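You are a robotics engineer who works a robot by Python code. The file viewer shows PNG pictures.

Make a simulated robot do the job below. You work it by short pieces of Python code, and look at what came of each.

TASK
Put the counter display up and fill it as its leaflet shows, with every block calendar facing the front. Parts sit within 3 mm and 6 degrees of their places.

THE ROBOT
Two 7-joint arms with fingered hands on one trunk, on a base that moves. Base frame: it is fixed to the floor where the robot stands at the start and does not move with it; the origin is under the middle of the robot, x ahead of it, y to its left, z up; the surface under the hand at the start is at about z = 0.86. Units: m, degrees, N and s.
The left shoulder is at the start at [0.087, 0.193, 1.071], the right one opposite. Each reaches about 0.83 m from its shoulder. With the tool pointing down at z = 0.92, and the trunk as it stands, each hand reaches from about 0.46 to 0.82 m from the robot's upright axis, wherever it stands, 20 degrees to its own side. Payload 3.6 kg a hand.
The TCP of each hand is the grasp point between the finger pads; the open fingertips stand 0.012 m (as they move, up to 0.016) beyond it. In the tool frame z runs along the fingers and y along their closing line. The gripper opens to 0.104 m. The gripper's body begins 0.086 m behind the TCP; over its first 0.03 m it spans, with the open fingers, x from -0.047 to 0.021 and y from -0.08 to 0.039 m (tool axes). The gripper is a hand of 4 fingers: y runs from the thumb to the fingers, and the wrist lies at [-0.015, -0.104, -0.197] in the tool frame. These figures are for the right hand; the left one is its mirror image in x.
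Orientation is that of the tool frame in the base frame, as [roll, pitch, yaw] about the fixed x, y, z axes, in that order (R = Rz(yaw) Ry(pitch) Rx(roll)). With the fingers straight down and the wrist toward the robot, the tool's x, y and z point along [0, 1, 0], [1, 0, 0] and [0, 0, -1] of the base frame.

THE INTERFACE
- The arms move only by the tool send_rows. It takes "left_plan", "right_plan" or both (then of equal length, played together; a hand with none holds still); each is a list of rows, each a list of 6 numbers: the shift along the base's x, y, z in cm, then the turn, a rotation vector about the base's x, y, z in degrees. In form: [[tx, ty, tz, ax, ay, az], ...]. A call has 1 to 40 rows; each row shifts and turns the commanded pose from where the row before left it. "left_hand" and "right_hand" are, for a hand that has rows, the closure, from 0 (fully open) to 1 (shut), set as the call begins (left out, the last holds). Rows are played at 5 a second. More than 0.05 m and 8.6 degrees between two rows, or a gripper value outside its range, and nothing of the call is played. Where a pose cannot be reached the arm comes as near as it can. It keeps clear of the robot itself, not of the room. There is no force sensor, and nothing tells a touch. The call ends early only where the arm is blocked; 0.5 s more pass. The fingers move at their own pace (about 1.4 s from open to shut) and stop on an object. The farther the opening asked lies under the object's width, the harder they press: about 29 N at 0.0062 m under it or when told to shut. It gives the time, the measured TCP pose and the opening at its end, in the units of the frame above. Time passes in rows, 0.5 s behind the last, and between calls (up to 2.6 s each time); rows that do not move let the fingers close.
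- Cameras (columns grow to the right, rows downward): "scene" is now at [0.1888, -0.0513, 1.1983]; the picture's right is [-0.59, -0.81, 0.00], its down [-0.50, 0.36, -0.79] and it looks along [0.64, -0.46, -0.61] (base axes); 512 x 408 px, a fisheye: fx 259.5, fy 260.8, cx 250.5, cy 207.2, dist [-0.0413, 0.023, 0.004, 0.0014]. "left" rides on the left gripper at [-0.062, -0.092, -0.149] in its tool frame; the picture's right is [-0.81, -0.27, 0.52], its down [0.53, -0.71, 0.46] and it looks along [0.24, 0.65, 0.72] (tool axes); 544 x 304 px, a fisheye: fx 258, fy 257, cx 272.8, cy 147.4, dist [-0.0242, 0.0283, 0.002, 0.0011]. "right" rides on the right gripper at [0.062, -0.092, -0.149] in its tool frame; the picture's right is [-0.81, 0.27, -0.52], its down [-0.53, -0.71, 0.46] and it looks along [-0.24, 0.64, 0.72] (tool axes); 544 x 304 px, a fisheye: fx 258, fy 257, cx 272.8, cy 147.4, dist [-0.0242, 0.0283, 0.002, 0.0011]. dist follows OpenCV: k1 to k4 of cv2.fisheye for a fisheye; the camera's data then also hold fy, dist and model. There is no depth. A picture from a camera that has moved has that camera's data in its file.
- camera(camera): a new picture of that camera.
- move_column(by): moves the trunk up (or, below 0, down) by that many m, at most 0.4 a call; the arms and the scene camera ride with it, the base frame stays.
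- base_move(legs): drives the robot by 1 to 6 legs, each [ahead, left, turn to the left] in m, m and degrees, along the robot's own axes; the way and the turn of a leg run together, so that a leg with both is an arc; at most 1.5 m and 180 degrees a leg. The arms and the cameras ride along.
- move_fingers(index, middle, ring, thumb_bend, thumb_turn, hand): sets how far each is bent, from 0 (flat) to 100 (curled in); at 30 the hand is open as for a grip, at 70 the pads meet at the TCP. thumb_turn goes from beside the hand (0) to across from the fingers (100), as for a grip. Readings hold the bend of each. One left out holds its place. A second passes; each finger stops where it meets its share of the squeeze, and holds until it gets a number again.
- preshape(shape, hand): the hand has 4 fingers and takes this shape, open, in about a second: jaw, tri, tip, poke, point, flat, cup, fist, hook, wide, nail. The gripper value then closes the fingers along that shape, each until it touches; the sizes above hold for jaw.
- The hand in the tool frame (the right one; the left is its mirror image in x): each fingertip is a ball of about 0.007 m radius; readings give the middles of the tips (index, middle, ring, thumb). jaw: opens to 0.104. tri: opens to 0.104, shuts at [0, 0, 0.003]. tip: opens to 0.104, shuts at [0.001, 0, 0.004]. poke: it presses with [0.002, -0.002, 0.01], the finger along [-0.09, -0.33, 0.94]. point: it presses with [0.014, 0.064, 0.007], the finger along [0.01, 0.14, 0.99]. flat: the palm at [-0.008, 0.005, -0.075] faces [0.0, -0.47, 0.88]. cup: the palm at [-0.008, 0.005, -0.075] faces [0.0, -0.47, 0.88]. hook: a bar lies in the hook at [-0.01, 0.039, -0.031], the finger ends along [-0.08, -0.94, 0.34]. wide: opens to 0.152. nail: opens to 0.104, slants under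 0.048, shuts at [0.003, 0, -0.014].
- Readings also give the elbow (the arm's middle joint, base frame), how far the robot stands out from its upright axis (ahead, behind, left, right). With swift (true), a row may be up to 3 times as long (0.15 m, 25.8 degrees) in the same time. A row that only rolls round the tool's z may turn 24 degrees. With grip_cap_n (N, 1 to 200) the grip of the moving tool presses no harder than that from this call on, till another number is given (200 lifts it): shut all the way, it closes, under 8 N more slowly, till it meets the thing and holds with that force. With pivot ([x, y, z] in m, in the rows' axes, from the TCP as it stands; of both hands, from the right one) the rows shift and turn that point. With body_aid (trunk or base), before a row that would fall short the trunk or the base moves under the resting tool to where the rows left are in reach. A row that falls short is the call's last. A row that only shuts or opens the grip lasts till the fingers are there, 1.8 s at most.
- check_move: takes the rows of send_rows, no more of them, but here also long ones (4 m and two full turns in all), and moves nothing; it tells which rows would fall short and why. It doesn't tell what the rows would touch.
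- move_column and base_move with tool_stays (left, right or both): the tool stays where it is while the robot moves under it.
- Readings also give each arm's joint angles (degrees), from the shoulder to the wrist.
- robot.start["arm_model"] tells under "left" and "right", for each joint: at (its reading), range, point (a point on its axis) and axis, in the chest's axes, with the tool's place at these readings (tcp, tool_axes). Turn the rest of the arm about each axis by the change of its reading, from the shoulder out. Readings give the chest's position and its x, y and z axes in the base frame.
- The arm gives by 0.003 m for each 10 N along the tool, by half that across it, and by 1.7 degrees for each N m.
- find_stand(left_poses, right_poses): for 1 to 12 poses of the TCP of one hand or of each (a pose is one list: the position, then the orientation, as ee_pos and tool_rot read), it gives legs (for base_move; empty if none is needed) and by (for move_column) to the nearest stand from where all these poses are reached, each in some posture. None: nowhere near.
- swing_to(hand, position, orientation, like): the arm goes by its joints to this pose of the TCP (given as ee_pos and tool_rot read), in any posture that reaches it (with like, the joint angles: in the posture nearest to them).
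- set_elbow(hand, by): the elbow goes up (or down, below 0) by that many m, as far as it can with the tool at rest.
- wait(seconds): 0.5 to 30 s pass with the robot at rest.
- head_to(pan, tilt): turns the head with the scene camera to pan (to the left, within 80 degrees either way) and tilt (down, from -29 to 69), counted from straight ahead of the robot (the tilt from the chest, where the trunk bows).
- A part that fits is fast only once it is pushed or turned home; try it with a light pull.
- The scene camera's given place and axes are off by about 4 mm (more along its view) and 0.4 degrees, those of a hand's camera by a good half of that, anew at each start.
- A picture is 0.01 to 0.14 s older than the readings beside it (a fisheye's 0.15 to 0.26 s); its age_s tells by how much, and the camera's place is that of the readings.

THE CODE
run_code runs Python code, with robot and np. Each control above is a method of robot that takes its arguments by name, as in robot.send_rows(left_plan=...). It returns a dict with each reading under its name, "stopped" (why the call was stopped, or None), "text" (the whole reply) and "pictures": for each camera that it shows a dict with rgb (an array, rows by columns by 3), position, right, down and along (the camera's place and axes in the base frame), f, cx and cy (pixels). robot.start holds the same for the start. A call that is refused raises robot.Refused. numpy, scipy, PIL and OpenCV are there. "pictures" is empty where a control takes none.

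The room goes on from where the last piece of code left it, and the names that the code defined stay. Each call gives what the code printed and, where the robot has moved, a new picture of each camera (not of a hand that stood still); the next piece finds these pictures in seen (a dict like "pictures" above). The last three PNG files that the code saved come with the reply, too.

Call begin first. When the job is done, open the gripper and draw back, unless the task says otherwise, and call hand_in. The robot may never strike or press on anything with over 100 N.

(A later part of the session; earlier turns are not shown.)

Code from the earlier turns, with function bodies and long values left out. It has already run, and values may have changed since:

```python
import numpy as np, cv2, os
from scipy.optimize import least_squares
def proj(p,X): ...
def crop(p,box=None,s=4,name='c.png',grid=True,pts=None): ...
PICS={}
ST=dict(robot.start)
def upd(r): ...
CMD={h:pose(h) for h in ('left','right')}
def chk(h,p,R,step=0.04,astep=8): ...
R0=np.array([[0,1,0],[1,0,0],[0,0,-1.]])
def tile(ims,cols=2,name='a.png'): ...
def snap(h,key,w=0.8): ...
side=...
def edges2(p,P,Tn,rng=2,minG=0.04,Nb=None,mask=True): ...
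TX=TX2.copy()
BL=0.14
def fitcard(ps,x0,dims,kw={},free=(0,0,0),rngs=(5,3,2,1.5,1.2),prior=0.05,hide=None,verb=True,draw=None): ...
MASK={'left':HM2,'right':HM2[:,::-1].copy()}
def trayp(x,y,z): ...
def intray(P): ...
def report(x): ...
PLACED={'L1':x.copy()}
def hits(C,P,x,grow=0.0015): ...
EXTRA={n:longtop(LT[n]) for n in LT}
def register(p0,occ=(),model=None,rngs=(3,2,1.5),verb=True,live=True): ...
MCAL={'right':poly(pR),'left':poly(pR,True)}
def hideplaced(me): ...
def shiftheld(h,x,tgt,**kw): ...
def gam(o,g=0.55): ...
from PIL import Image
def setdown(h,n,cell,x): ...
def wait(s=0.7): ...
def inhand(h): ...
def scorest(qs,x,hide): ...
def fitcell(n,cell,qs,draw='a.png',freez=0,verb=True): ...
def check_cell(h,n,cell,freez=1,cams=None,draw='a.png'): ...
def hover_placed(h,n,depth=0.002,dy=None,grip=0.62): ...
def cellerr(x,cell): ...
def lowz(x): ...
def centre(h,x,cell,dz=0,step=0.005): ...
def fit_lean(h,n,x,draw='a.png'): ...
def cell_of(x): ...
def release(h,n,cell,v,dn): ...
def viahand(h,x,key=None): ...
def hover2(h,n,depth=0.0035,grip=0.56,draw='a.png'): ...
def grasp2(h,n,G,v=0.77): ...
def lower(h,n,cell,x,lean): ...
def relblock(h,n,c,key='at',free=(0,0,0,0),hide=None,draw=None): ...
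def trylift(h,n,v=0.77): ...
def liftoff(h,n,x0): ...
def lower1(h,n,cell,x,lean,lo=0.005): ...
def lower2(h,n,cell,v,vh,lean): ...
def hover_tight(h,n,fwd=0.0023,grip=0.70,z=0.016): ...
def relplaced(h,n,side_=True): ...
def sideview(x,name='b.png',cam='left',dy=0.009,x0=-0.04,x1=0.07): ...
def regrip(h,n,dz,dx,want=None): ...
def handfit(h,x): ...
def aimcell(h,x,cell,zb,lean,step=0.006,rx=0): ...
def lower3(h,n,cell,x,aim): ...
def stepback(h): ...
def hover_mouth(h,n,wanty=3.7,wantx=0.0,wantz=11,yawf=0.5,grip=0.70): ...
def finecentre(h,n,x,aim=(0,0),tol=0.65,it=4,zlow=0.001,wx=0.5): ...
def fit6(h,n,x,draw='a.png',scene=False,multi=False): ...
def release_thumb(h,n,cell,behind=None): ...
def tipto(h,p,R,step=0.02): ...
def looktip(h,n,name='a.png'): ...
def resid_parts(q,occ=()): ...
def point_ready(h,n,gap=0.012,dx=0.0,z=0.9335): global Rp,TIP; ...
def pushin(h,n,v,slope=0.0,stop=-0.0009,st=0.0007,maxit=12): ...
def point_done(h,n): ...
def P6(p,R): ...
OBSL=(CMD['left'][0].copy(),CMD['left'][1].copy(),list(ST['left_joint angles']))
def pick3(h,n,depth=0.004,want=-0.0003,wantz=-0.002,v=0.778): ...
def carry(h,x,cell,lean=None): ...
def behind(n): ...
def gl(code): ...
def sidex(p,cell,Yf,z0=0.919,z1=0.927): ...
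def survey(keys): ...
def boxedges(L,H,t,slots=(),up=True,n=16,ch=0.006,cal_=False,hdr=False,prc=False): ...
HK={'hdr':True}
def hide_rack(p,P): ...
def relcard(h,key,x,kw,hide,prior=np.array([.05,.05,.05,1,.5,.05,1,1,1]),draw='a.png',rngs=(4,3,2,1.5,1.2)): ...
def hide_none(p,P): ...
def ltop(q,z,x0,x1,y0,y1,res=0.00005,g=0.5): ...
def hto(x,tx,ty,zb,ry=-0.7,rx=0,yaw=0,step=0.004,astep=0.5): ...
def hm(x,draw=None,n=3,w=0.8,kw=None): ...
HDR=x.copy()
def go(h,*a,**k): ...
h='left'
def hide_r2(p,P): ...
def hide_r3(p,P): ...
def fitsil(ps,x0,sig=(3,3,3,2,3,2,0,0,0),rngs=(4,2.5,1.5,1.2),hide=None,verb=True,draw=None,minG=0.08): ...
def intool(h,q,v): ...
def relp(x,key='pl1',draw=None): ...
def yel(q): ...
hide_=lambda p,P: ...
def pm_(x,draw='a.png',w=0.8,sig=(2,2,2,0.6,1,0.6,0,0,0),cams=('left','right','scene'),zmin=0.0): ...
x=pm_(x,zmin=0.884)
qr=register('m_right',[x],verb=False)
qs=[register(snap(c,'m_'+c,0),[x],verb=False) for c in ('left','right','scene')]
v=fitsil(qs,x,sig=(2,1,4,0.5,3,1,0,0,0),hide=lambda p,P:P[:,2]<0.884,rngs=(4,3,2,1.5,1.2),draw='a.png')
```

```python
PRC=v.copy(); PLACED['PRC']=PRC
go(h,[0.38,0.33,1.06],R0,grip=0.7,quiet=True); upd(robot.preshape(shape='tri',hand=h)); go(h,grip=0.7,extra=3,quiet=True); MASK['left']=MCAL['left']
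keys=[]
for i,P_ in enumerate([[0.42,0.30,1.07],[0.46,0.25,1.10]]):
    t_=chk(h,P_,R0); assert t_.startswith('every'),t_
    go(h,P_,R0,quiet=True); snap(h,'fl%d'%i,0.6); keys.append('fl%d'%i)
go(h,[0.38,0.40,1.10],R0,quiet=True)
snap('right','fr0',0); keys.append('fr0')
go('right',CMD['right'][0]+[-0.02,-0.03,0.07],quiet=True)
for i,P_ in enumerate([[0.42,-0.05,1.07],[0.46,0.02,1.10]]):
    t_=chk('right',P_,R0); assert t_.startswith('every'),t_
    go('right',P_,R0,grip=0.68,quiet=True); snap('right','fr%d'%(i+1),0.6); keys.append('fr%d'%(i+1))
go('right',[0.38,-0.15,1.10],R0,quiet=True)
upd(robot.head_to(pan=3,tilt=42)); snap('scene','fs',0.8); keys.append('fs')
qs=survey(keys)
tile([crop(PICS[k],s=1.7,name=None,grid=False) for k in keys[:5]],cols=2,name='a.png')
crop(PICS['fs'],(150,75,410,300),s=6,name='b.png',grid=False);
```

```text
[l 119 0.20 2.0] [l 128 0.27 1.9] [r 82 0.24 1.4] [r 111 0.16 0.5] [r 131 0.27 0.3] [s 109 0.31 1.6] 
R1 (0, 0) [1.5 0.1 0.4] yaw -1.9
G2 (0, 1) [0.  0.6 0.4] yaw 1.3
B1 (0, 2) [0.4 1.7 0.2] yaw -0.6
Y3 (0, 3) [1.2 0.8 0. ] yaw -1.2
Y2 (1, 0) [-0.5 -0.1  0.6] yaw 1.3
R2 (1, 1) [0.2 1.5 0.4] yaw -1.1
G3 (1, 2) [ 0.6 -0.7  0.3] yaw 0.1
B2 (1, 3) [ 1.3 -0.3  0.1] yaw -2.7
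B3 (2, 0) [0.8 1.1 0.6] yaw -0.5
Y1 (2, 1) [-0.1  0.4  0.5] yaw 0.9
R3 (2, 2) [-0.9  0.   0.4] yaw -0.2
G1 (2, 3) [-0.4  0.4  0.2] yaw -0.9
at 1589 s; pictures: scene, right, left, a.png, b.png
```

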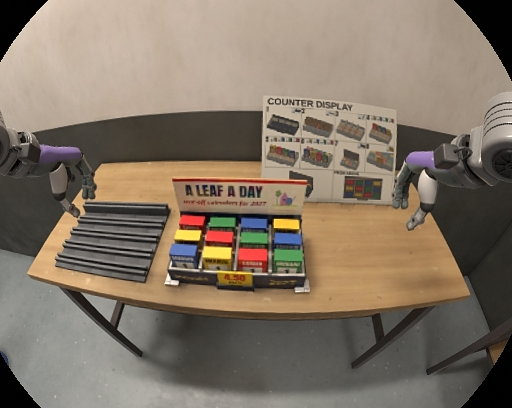

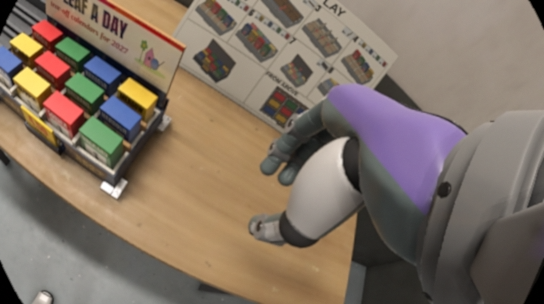

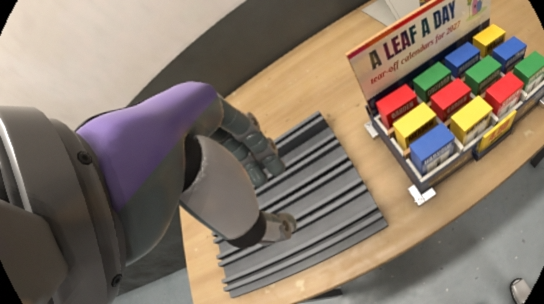

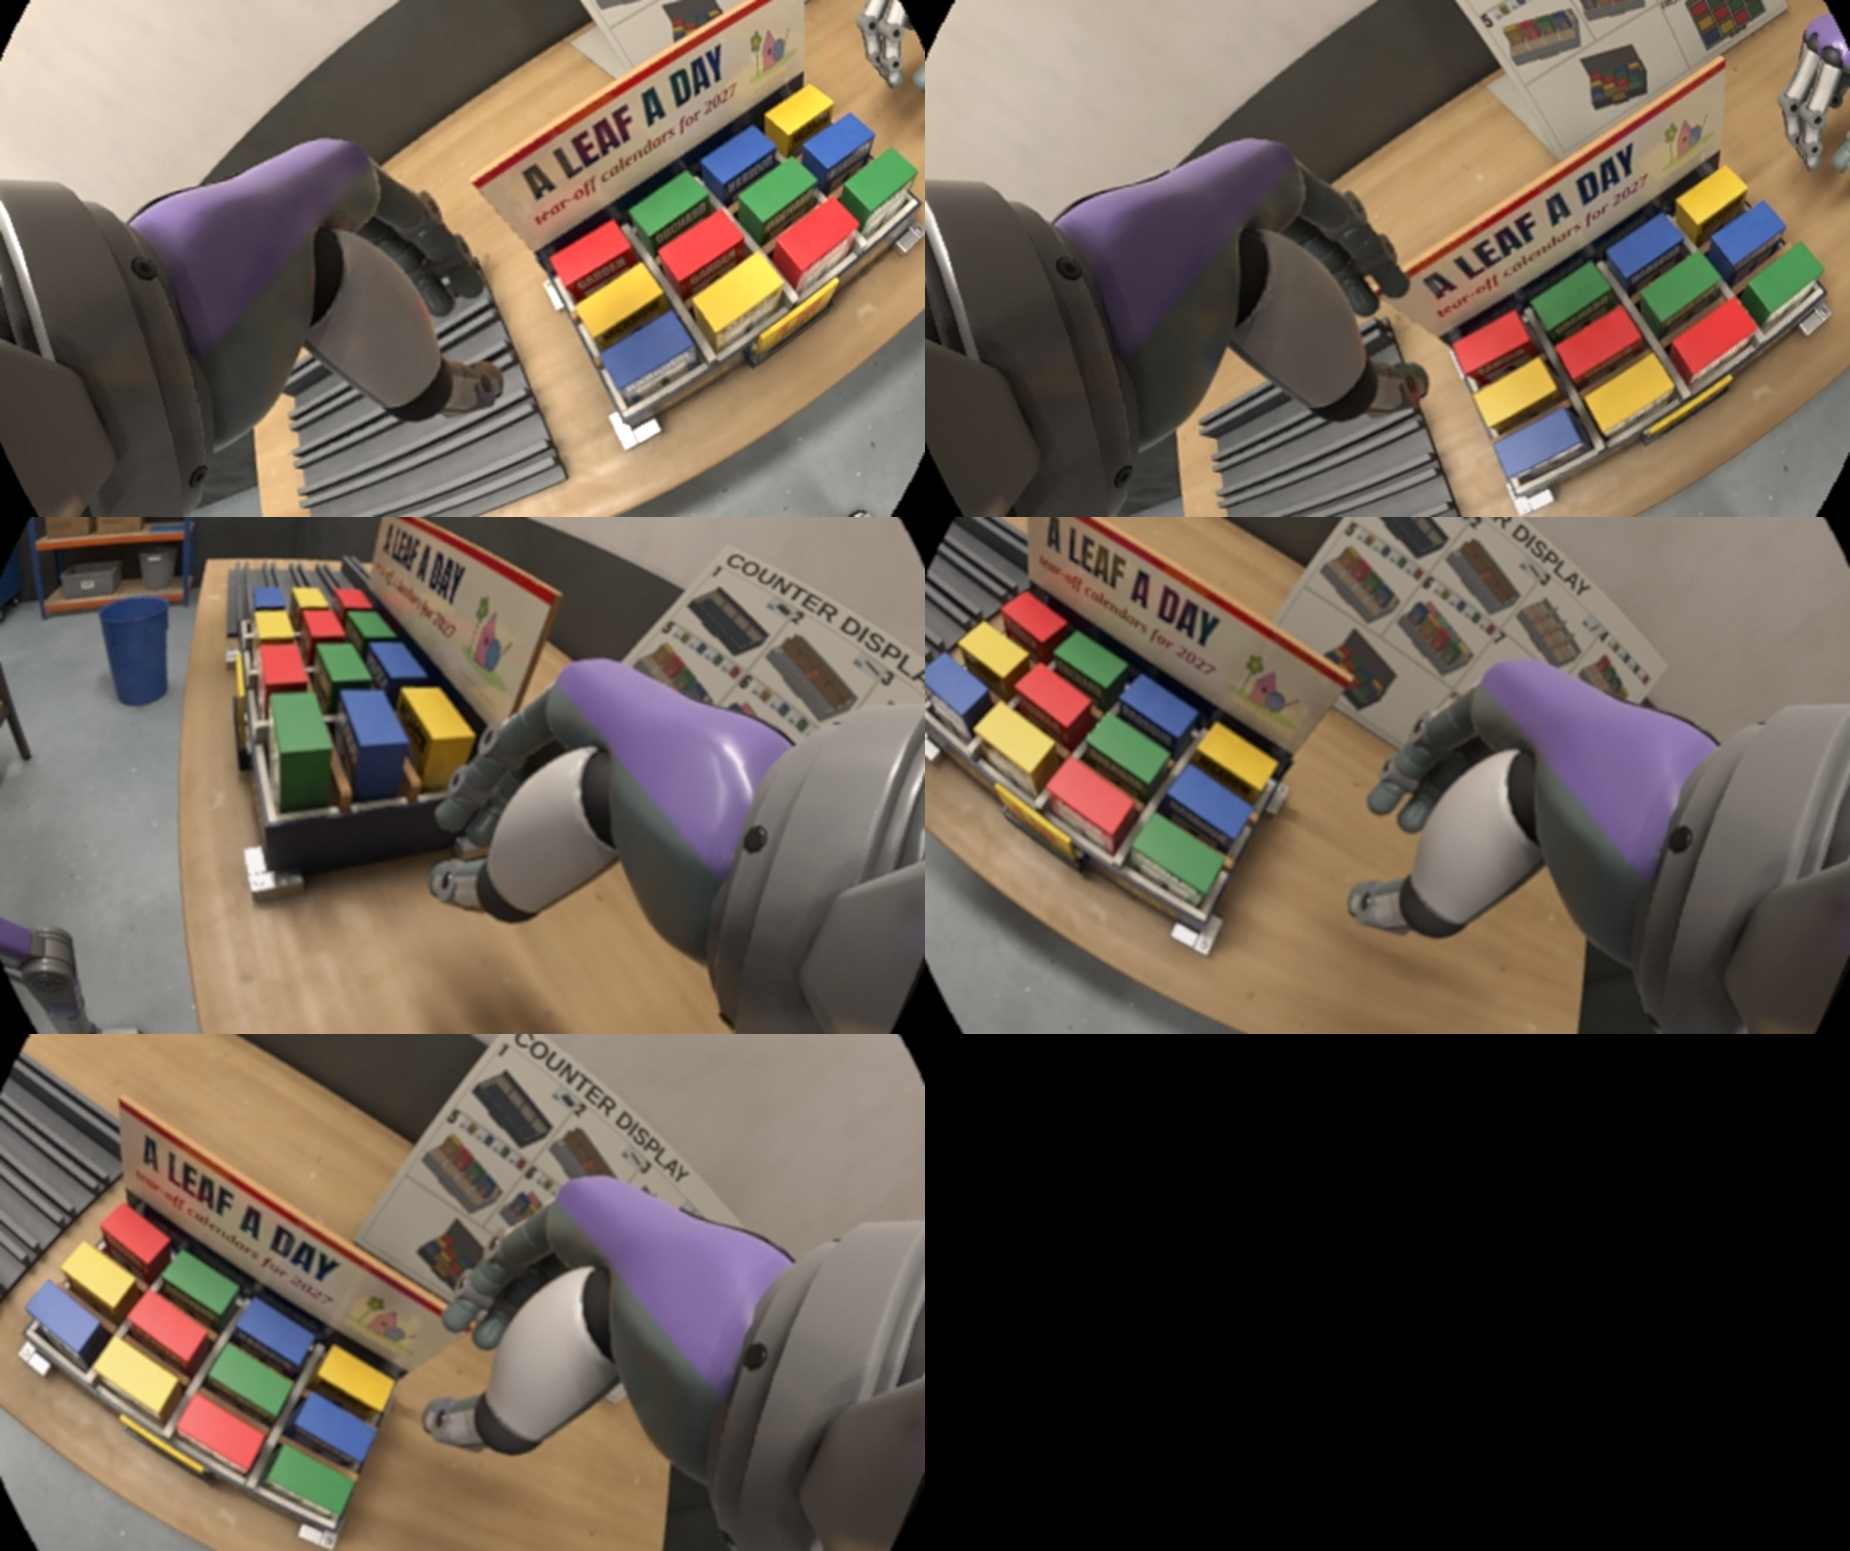

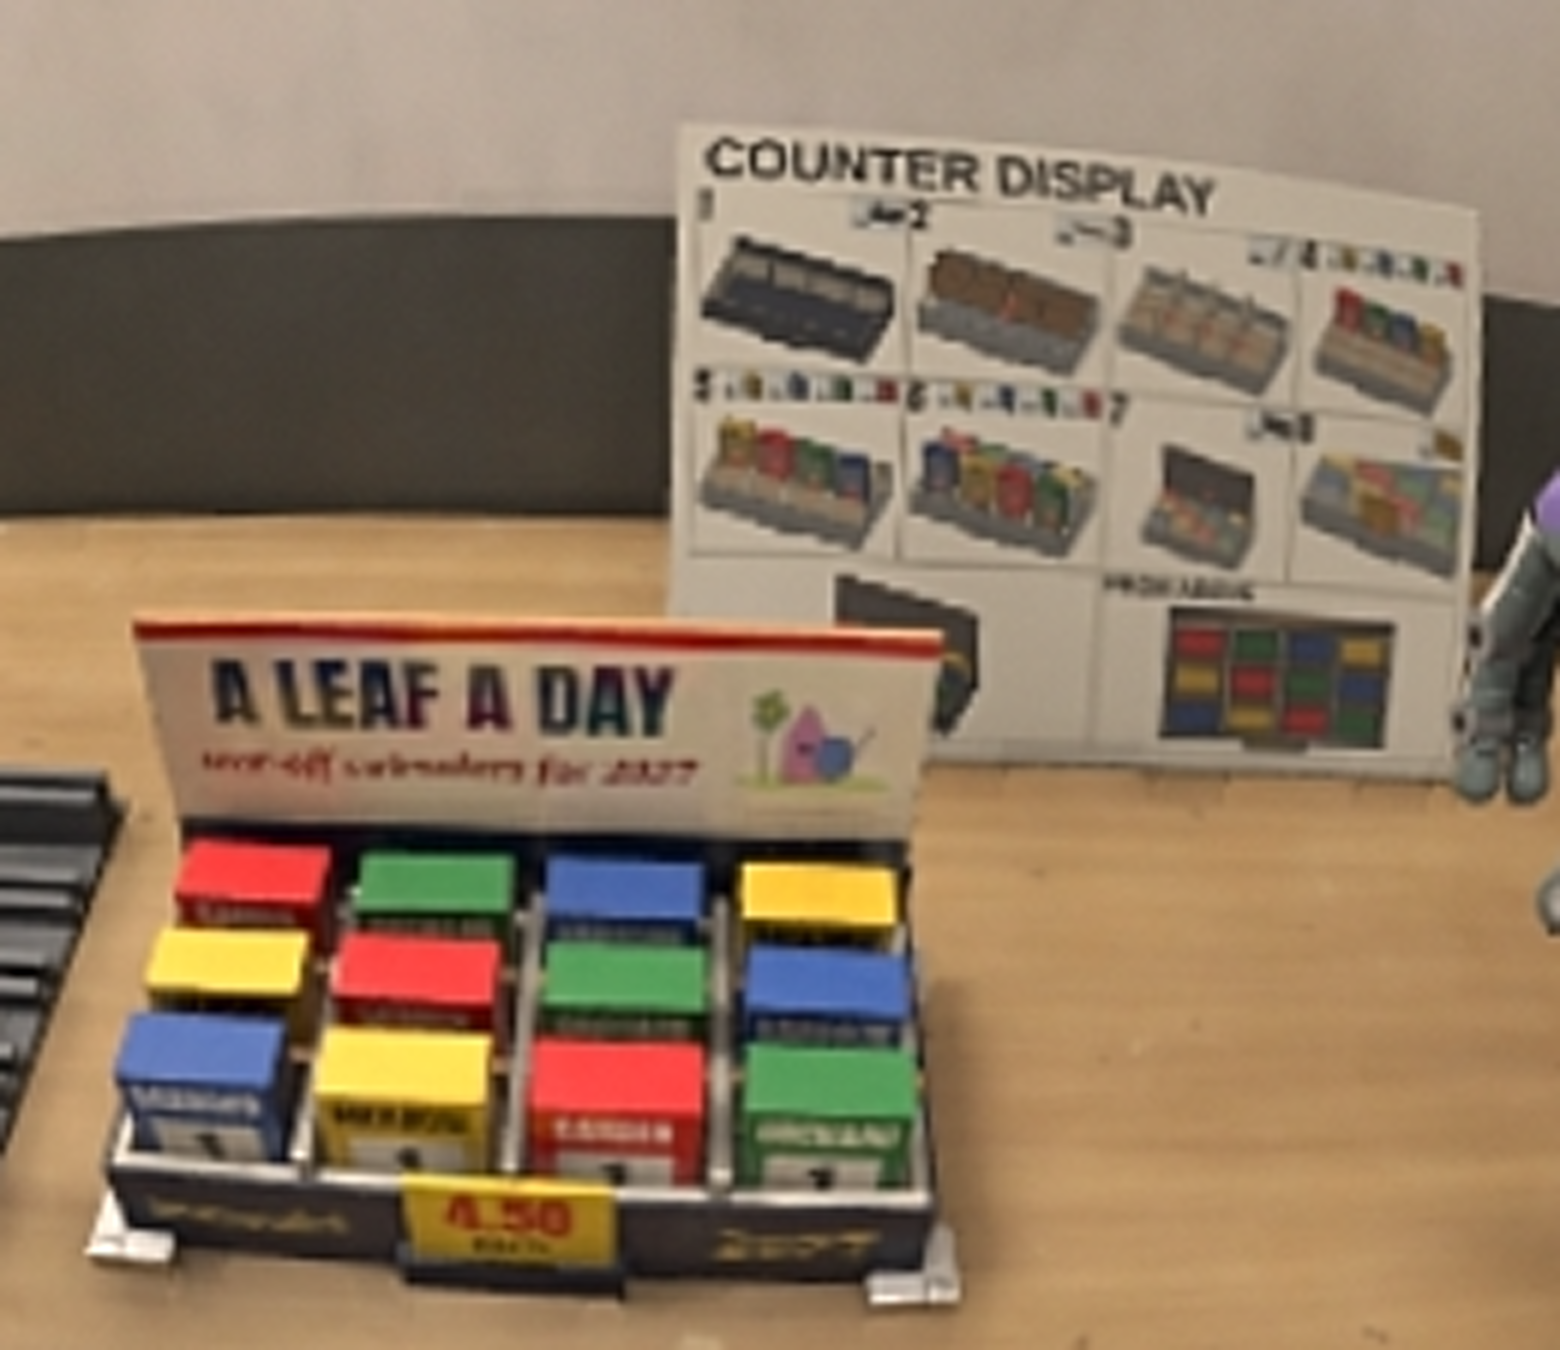

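```python
for hh,P_ in (('left',[0.34,0.44,1.10]),('right',[0.34,-0.22,1.10])):
    t_=chk(hh,P_,R0); print(t_[:60])
    go(hh,P_ if t_.startswith('every') else None,R0,grip=0.0,extra=5,quiet=True)
wait(3)
qf=[register(snap(c,'end_'+c,0),[],live=False,verb=False) for c in ('left','right','scene')]
allq=qs[:5]+qf
def hide_but(me):
    hd=hideplaced(me); return lambda p,P: hd(p,P)
PL=dict(PLACED)
v=fitcard(allq,HDR,HDR[6:],HK,hide=hide_but('HDR'),rngs=(2,1.5,1.2),verb=False); print('header',end=' '); report(v)
v=fitsil(allq,PRC,sig=(2,1,2,0.5,3,1,0,0,0),hide=lambda p,P:P[:,2]<0.884,rngs=(2,1.5,1.2),verb=False); print('price',end=' '); report(v)
for k,m in EXTRA.items():
    P,T,N,F=m; obs=[]
    for q in allq:
        bad=np.zeros(len(P),bool)
        for o in PLACED.values(): bad|=hits(q['position'],P,o,0.001)
        ii=np.where(~bad)[0]
        if len(ii): idx,uv,n_=edges2(q,P[ii],T[ii],2,0.1,N[ii]); obs.append((q,ii[idx],uv,n_))
    f=lambda z: np.concatenate([(np.sum((proj(q,P[i]+z*1e-3)-uv)*n_,1)-BL)/0.3 for q,i,uv,n_ in obs if len(i)]+[z*0.3])
    s=least_squares(f,np.zeros(3),loss='cauchy'); print(k,'n',len(s.fun)-3,'moved mm',np.round(s.x,1),'top z %.4f'%(P[:,2].mean()+s.x[2]*1e-3))
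print(ST['left_gripper_width'],ST['right_gripper_width'])
```

```text
every row is in reach
left fingertips at the last pose, as n
every row is in reach
right fingertips at the last pose, as 
header bottom [  71.3 -139.5  863.5] [ 71.3 140.9 863.3] top [  72.5 -139.5 1042.5] [  72.5  140.9 1042.3] ang [-0.02  0.37 -0.  ] dims [140.2 179.    5.6]
price bottom [-70.4 -34.7 864.2] [-69.7  34.9 863.8] top [-71.2 -34.4 923.9] [-70.5  35.2 923.5] ang [-0.36 -0.77 -0.56] dims [34.8 59.7  3.2]
L1 n 0 moved mm [0. 0. 0.] top z 0.9221
L2 n 0 moved mm [0. 0. 0.] top z 0.9222
S1 n 0 moved mm [0. 0. 0.] top z 0.9223
S2 n 0 moved mm [0. 0. 0.] top z 0.9225
S3 n 0 moved mm [0. 0. 0.] top z 0.9226
0.0978 0.0968
at 1596 s; pictures: scene, right, left
```

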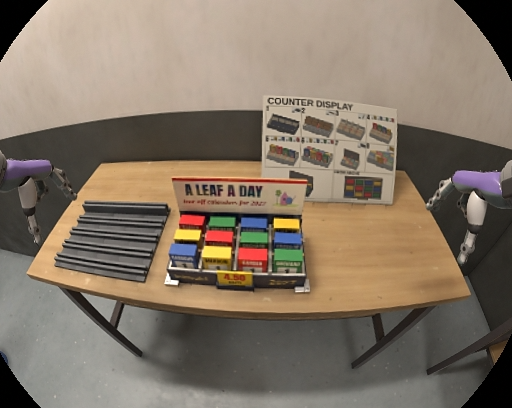

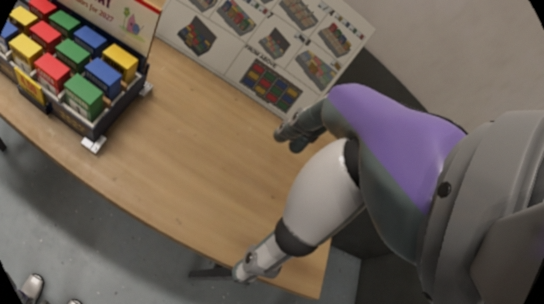

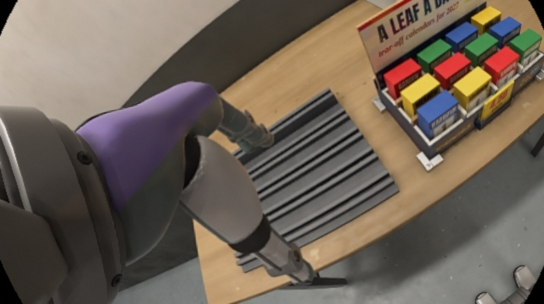

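```python
allq2=allq+[register(PICS[k],[],live=False,verb=False) for k in ('pkr2','pk0','pk1')]
for k,m in EXTRA.items():
    P,T,N,F=m; obs=[]
    for q in allq2:
        bad=np.zeros(len(P),bool)
        for kk,o in PLACED.items():
            if kk!=k: bad|=hits(q['position'],P,o,0.0005)
        ii=np.where(~bad)[0]
        if len(ii): idx,uv,n_=edges2(q,P[ii],T[ii],2,0.08,N[ii]); obs.append((q,ii[idx],uv,n_))
    f=lambda z: np.concatenate([(np.sum((proj(q,P[i]+z*1e-3)-uv)*n_,1)-BL)/0.3 for q,i,uv,n_ in obs if len(i)]+[z*0.3])
    s=least_squares(f,np.zeros(3),loss='cauchy'); print(k,'n',len(s.fun)-3,'moved mm',np.round(s.x,1),'top z %.4f'%(P[:,2].mean()+s.x[2]*1e-3), 'place',np.round(intray(PLACED[k][:3])[0]*1000,1))
tile([gam(side(qs[2],0.1359-0.14,0.37,0.54,0.86,0.96,res=0.0002),0.6),gam(side(qf[0],0.1359+0.14,0.37,0.54,0.86,0.96,res=0.0002),0.6)],cols=2,name='a.png')
```

```text
L1 n 49 moved mm [-2.2  0.2  3.5] top z 0.9257 place [ 20.6  -0.  922.2]
L2 n 98 moved mm [ 0.  -0.2  0.6] top z 0.9228 place [-21.5   0.5 922.2]
S1 n 122 moved mm [-0.5  0.   0.3] top z 0.9226 place [ -0.5 -70.1 922.2]
S2 n 143 moved mm [-0.5 -0.2  0.2] top z 0.9226 place [ -0.6  -0.2 922.2]
S3 n 141 moved mm [-0.7  0.1  0.2] top z 0.9228 place [ -0.5  69.8 922.2]
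at 1596 s; pictures: a.png
```

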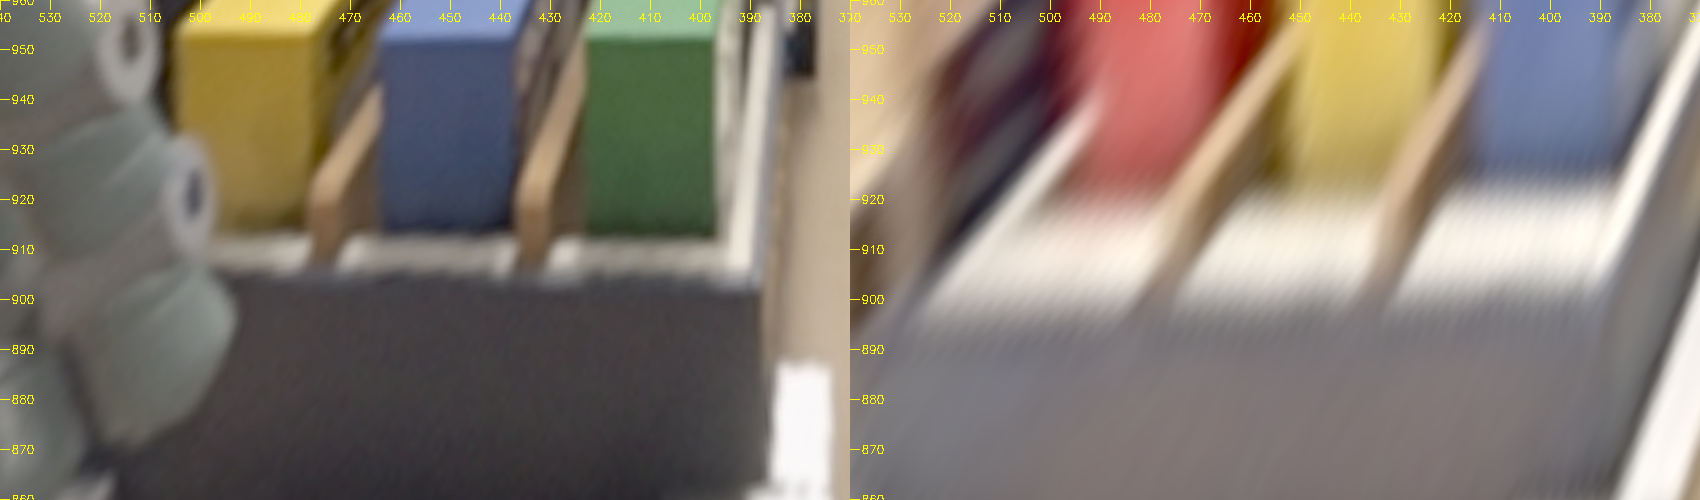

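```python
Rl=OBSL[1]; P_=np.array([0.47,0.45,1.02])
t_=chk('left',P_+[0,0,0.06],Rl); t2=chk('left',P_,Rl); print(t_[:30],t2[:30]); assert t_.startswith('every') and t2.startswith('every')
go('left',P_+[0,0,0.06],Rl,grip=0.85,quiet=True); go('left',P_,quiet=True)
ql=register(snap('left','endside',0.8),[],live=False)
tile([gam(side(qs[2],trayp(0,-0.14,0)[1],0.41,0.50,0.895,0.94,res=0.0001),0.6),gam(side(ql,trayp(0,0.14,0)[1],0.41,0.50,0.895,0.94,res=0.0001),0.6)],cols=2,name='a.png')
go('left',P_+[0,0,0.07],quiet=True); go('left',[0.34,0.44,1.10],R0,quiet=True); go('left',grip=0.0,extra=6,quiet=True); print(ST['left_gripper_width'],ST['right_gripper_width'])
```

```text
every row is in reach
left fin every row is in reach
left fin
[l 107 0.31 1.7] 0.0967 0.0968
at 1613 s; pictures: scene, a.png
```

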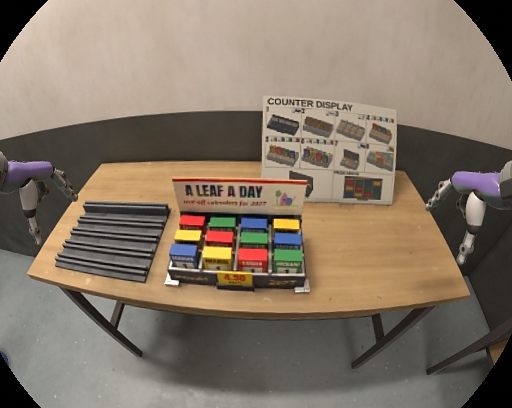

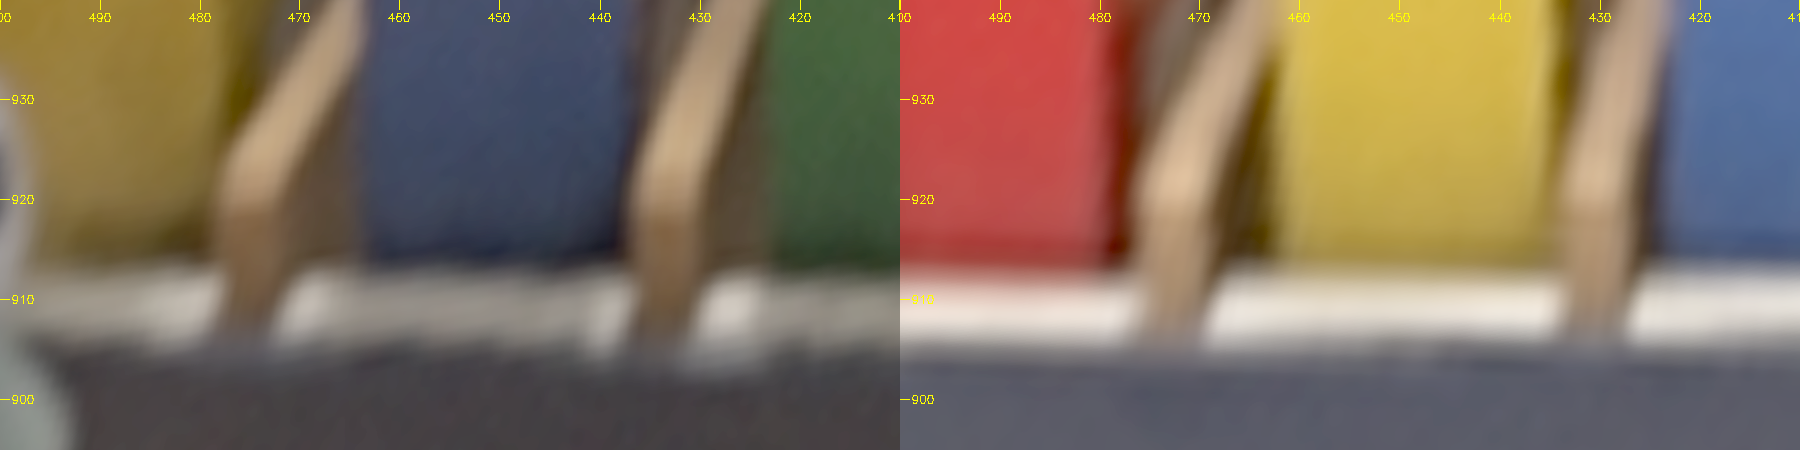

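Request:
hand_in()

```text
Handed in.
```

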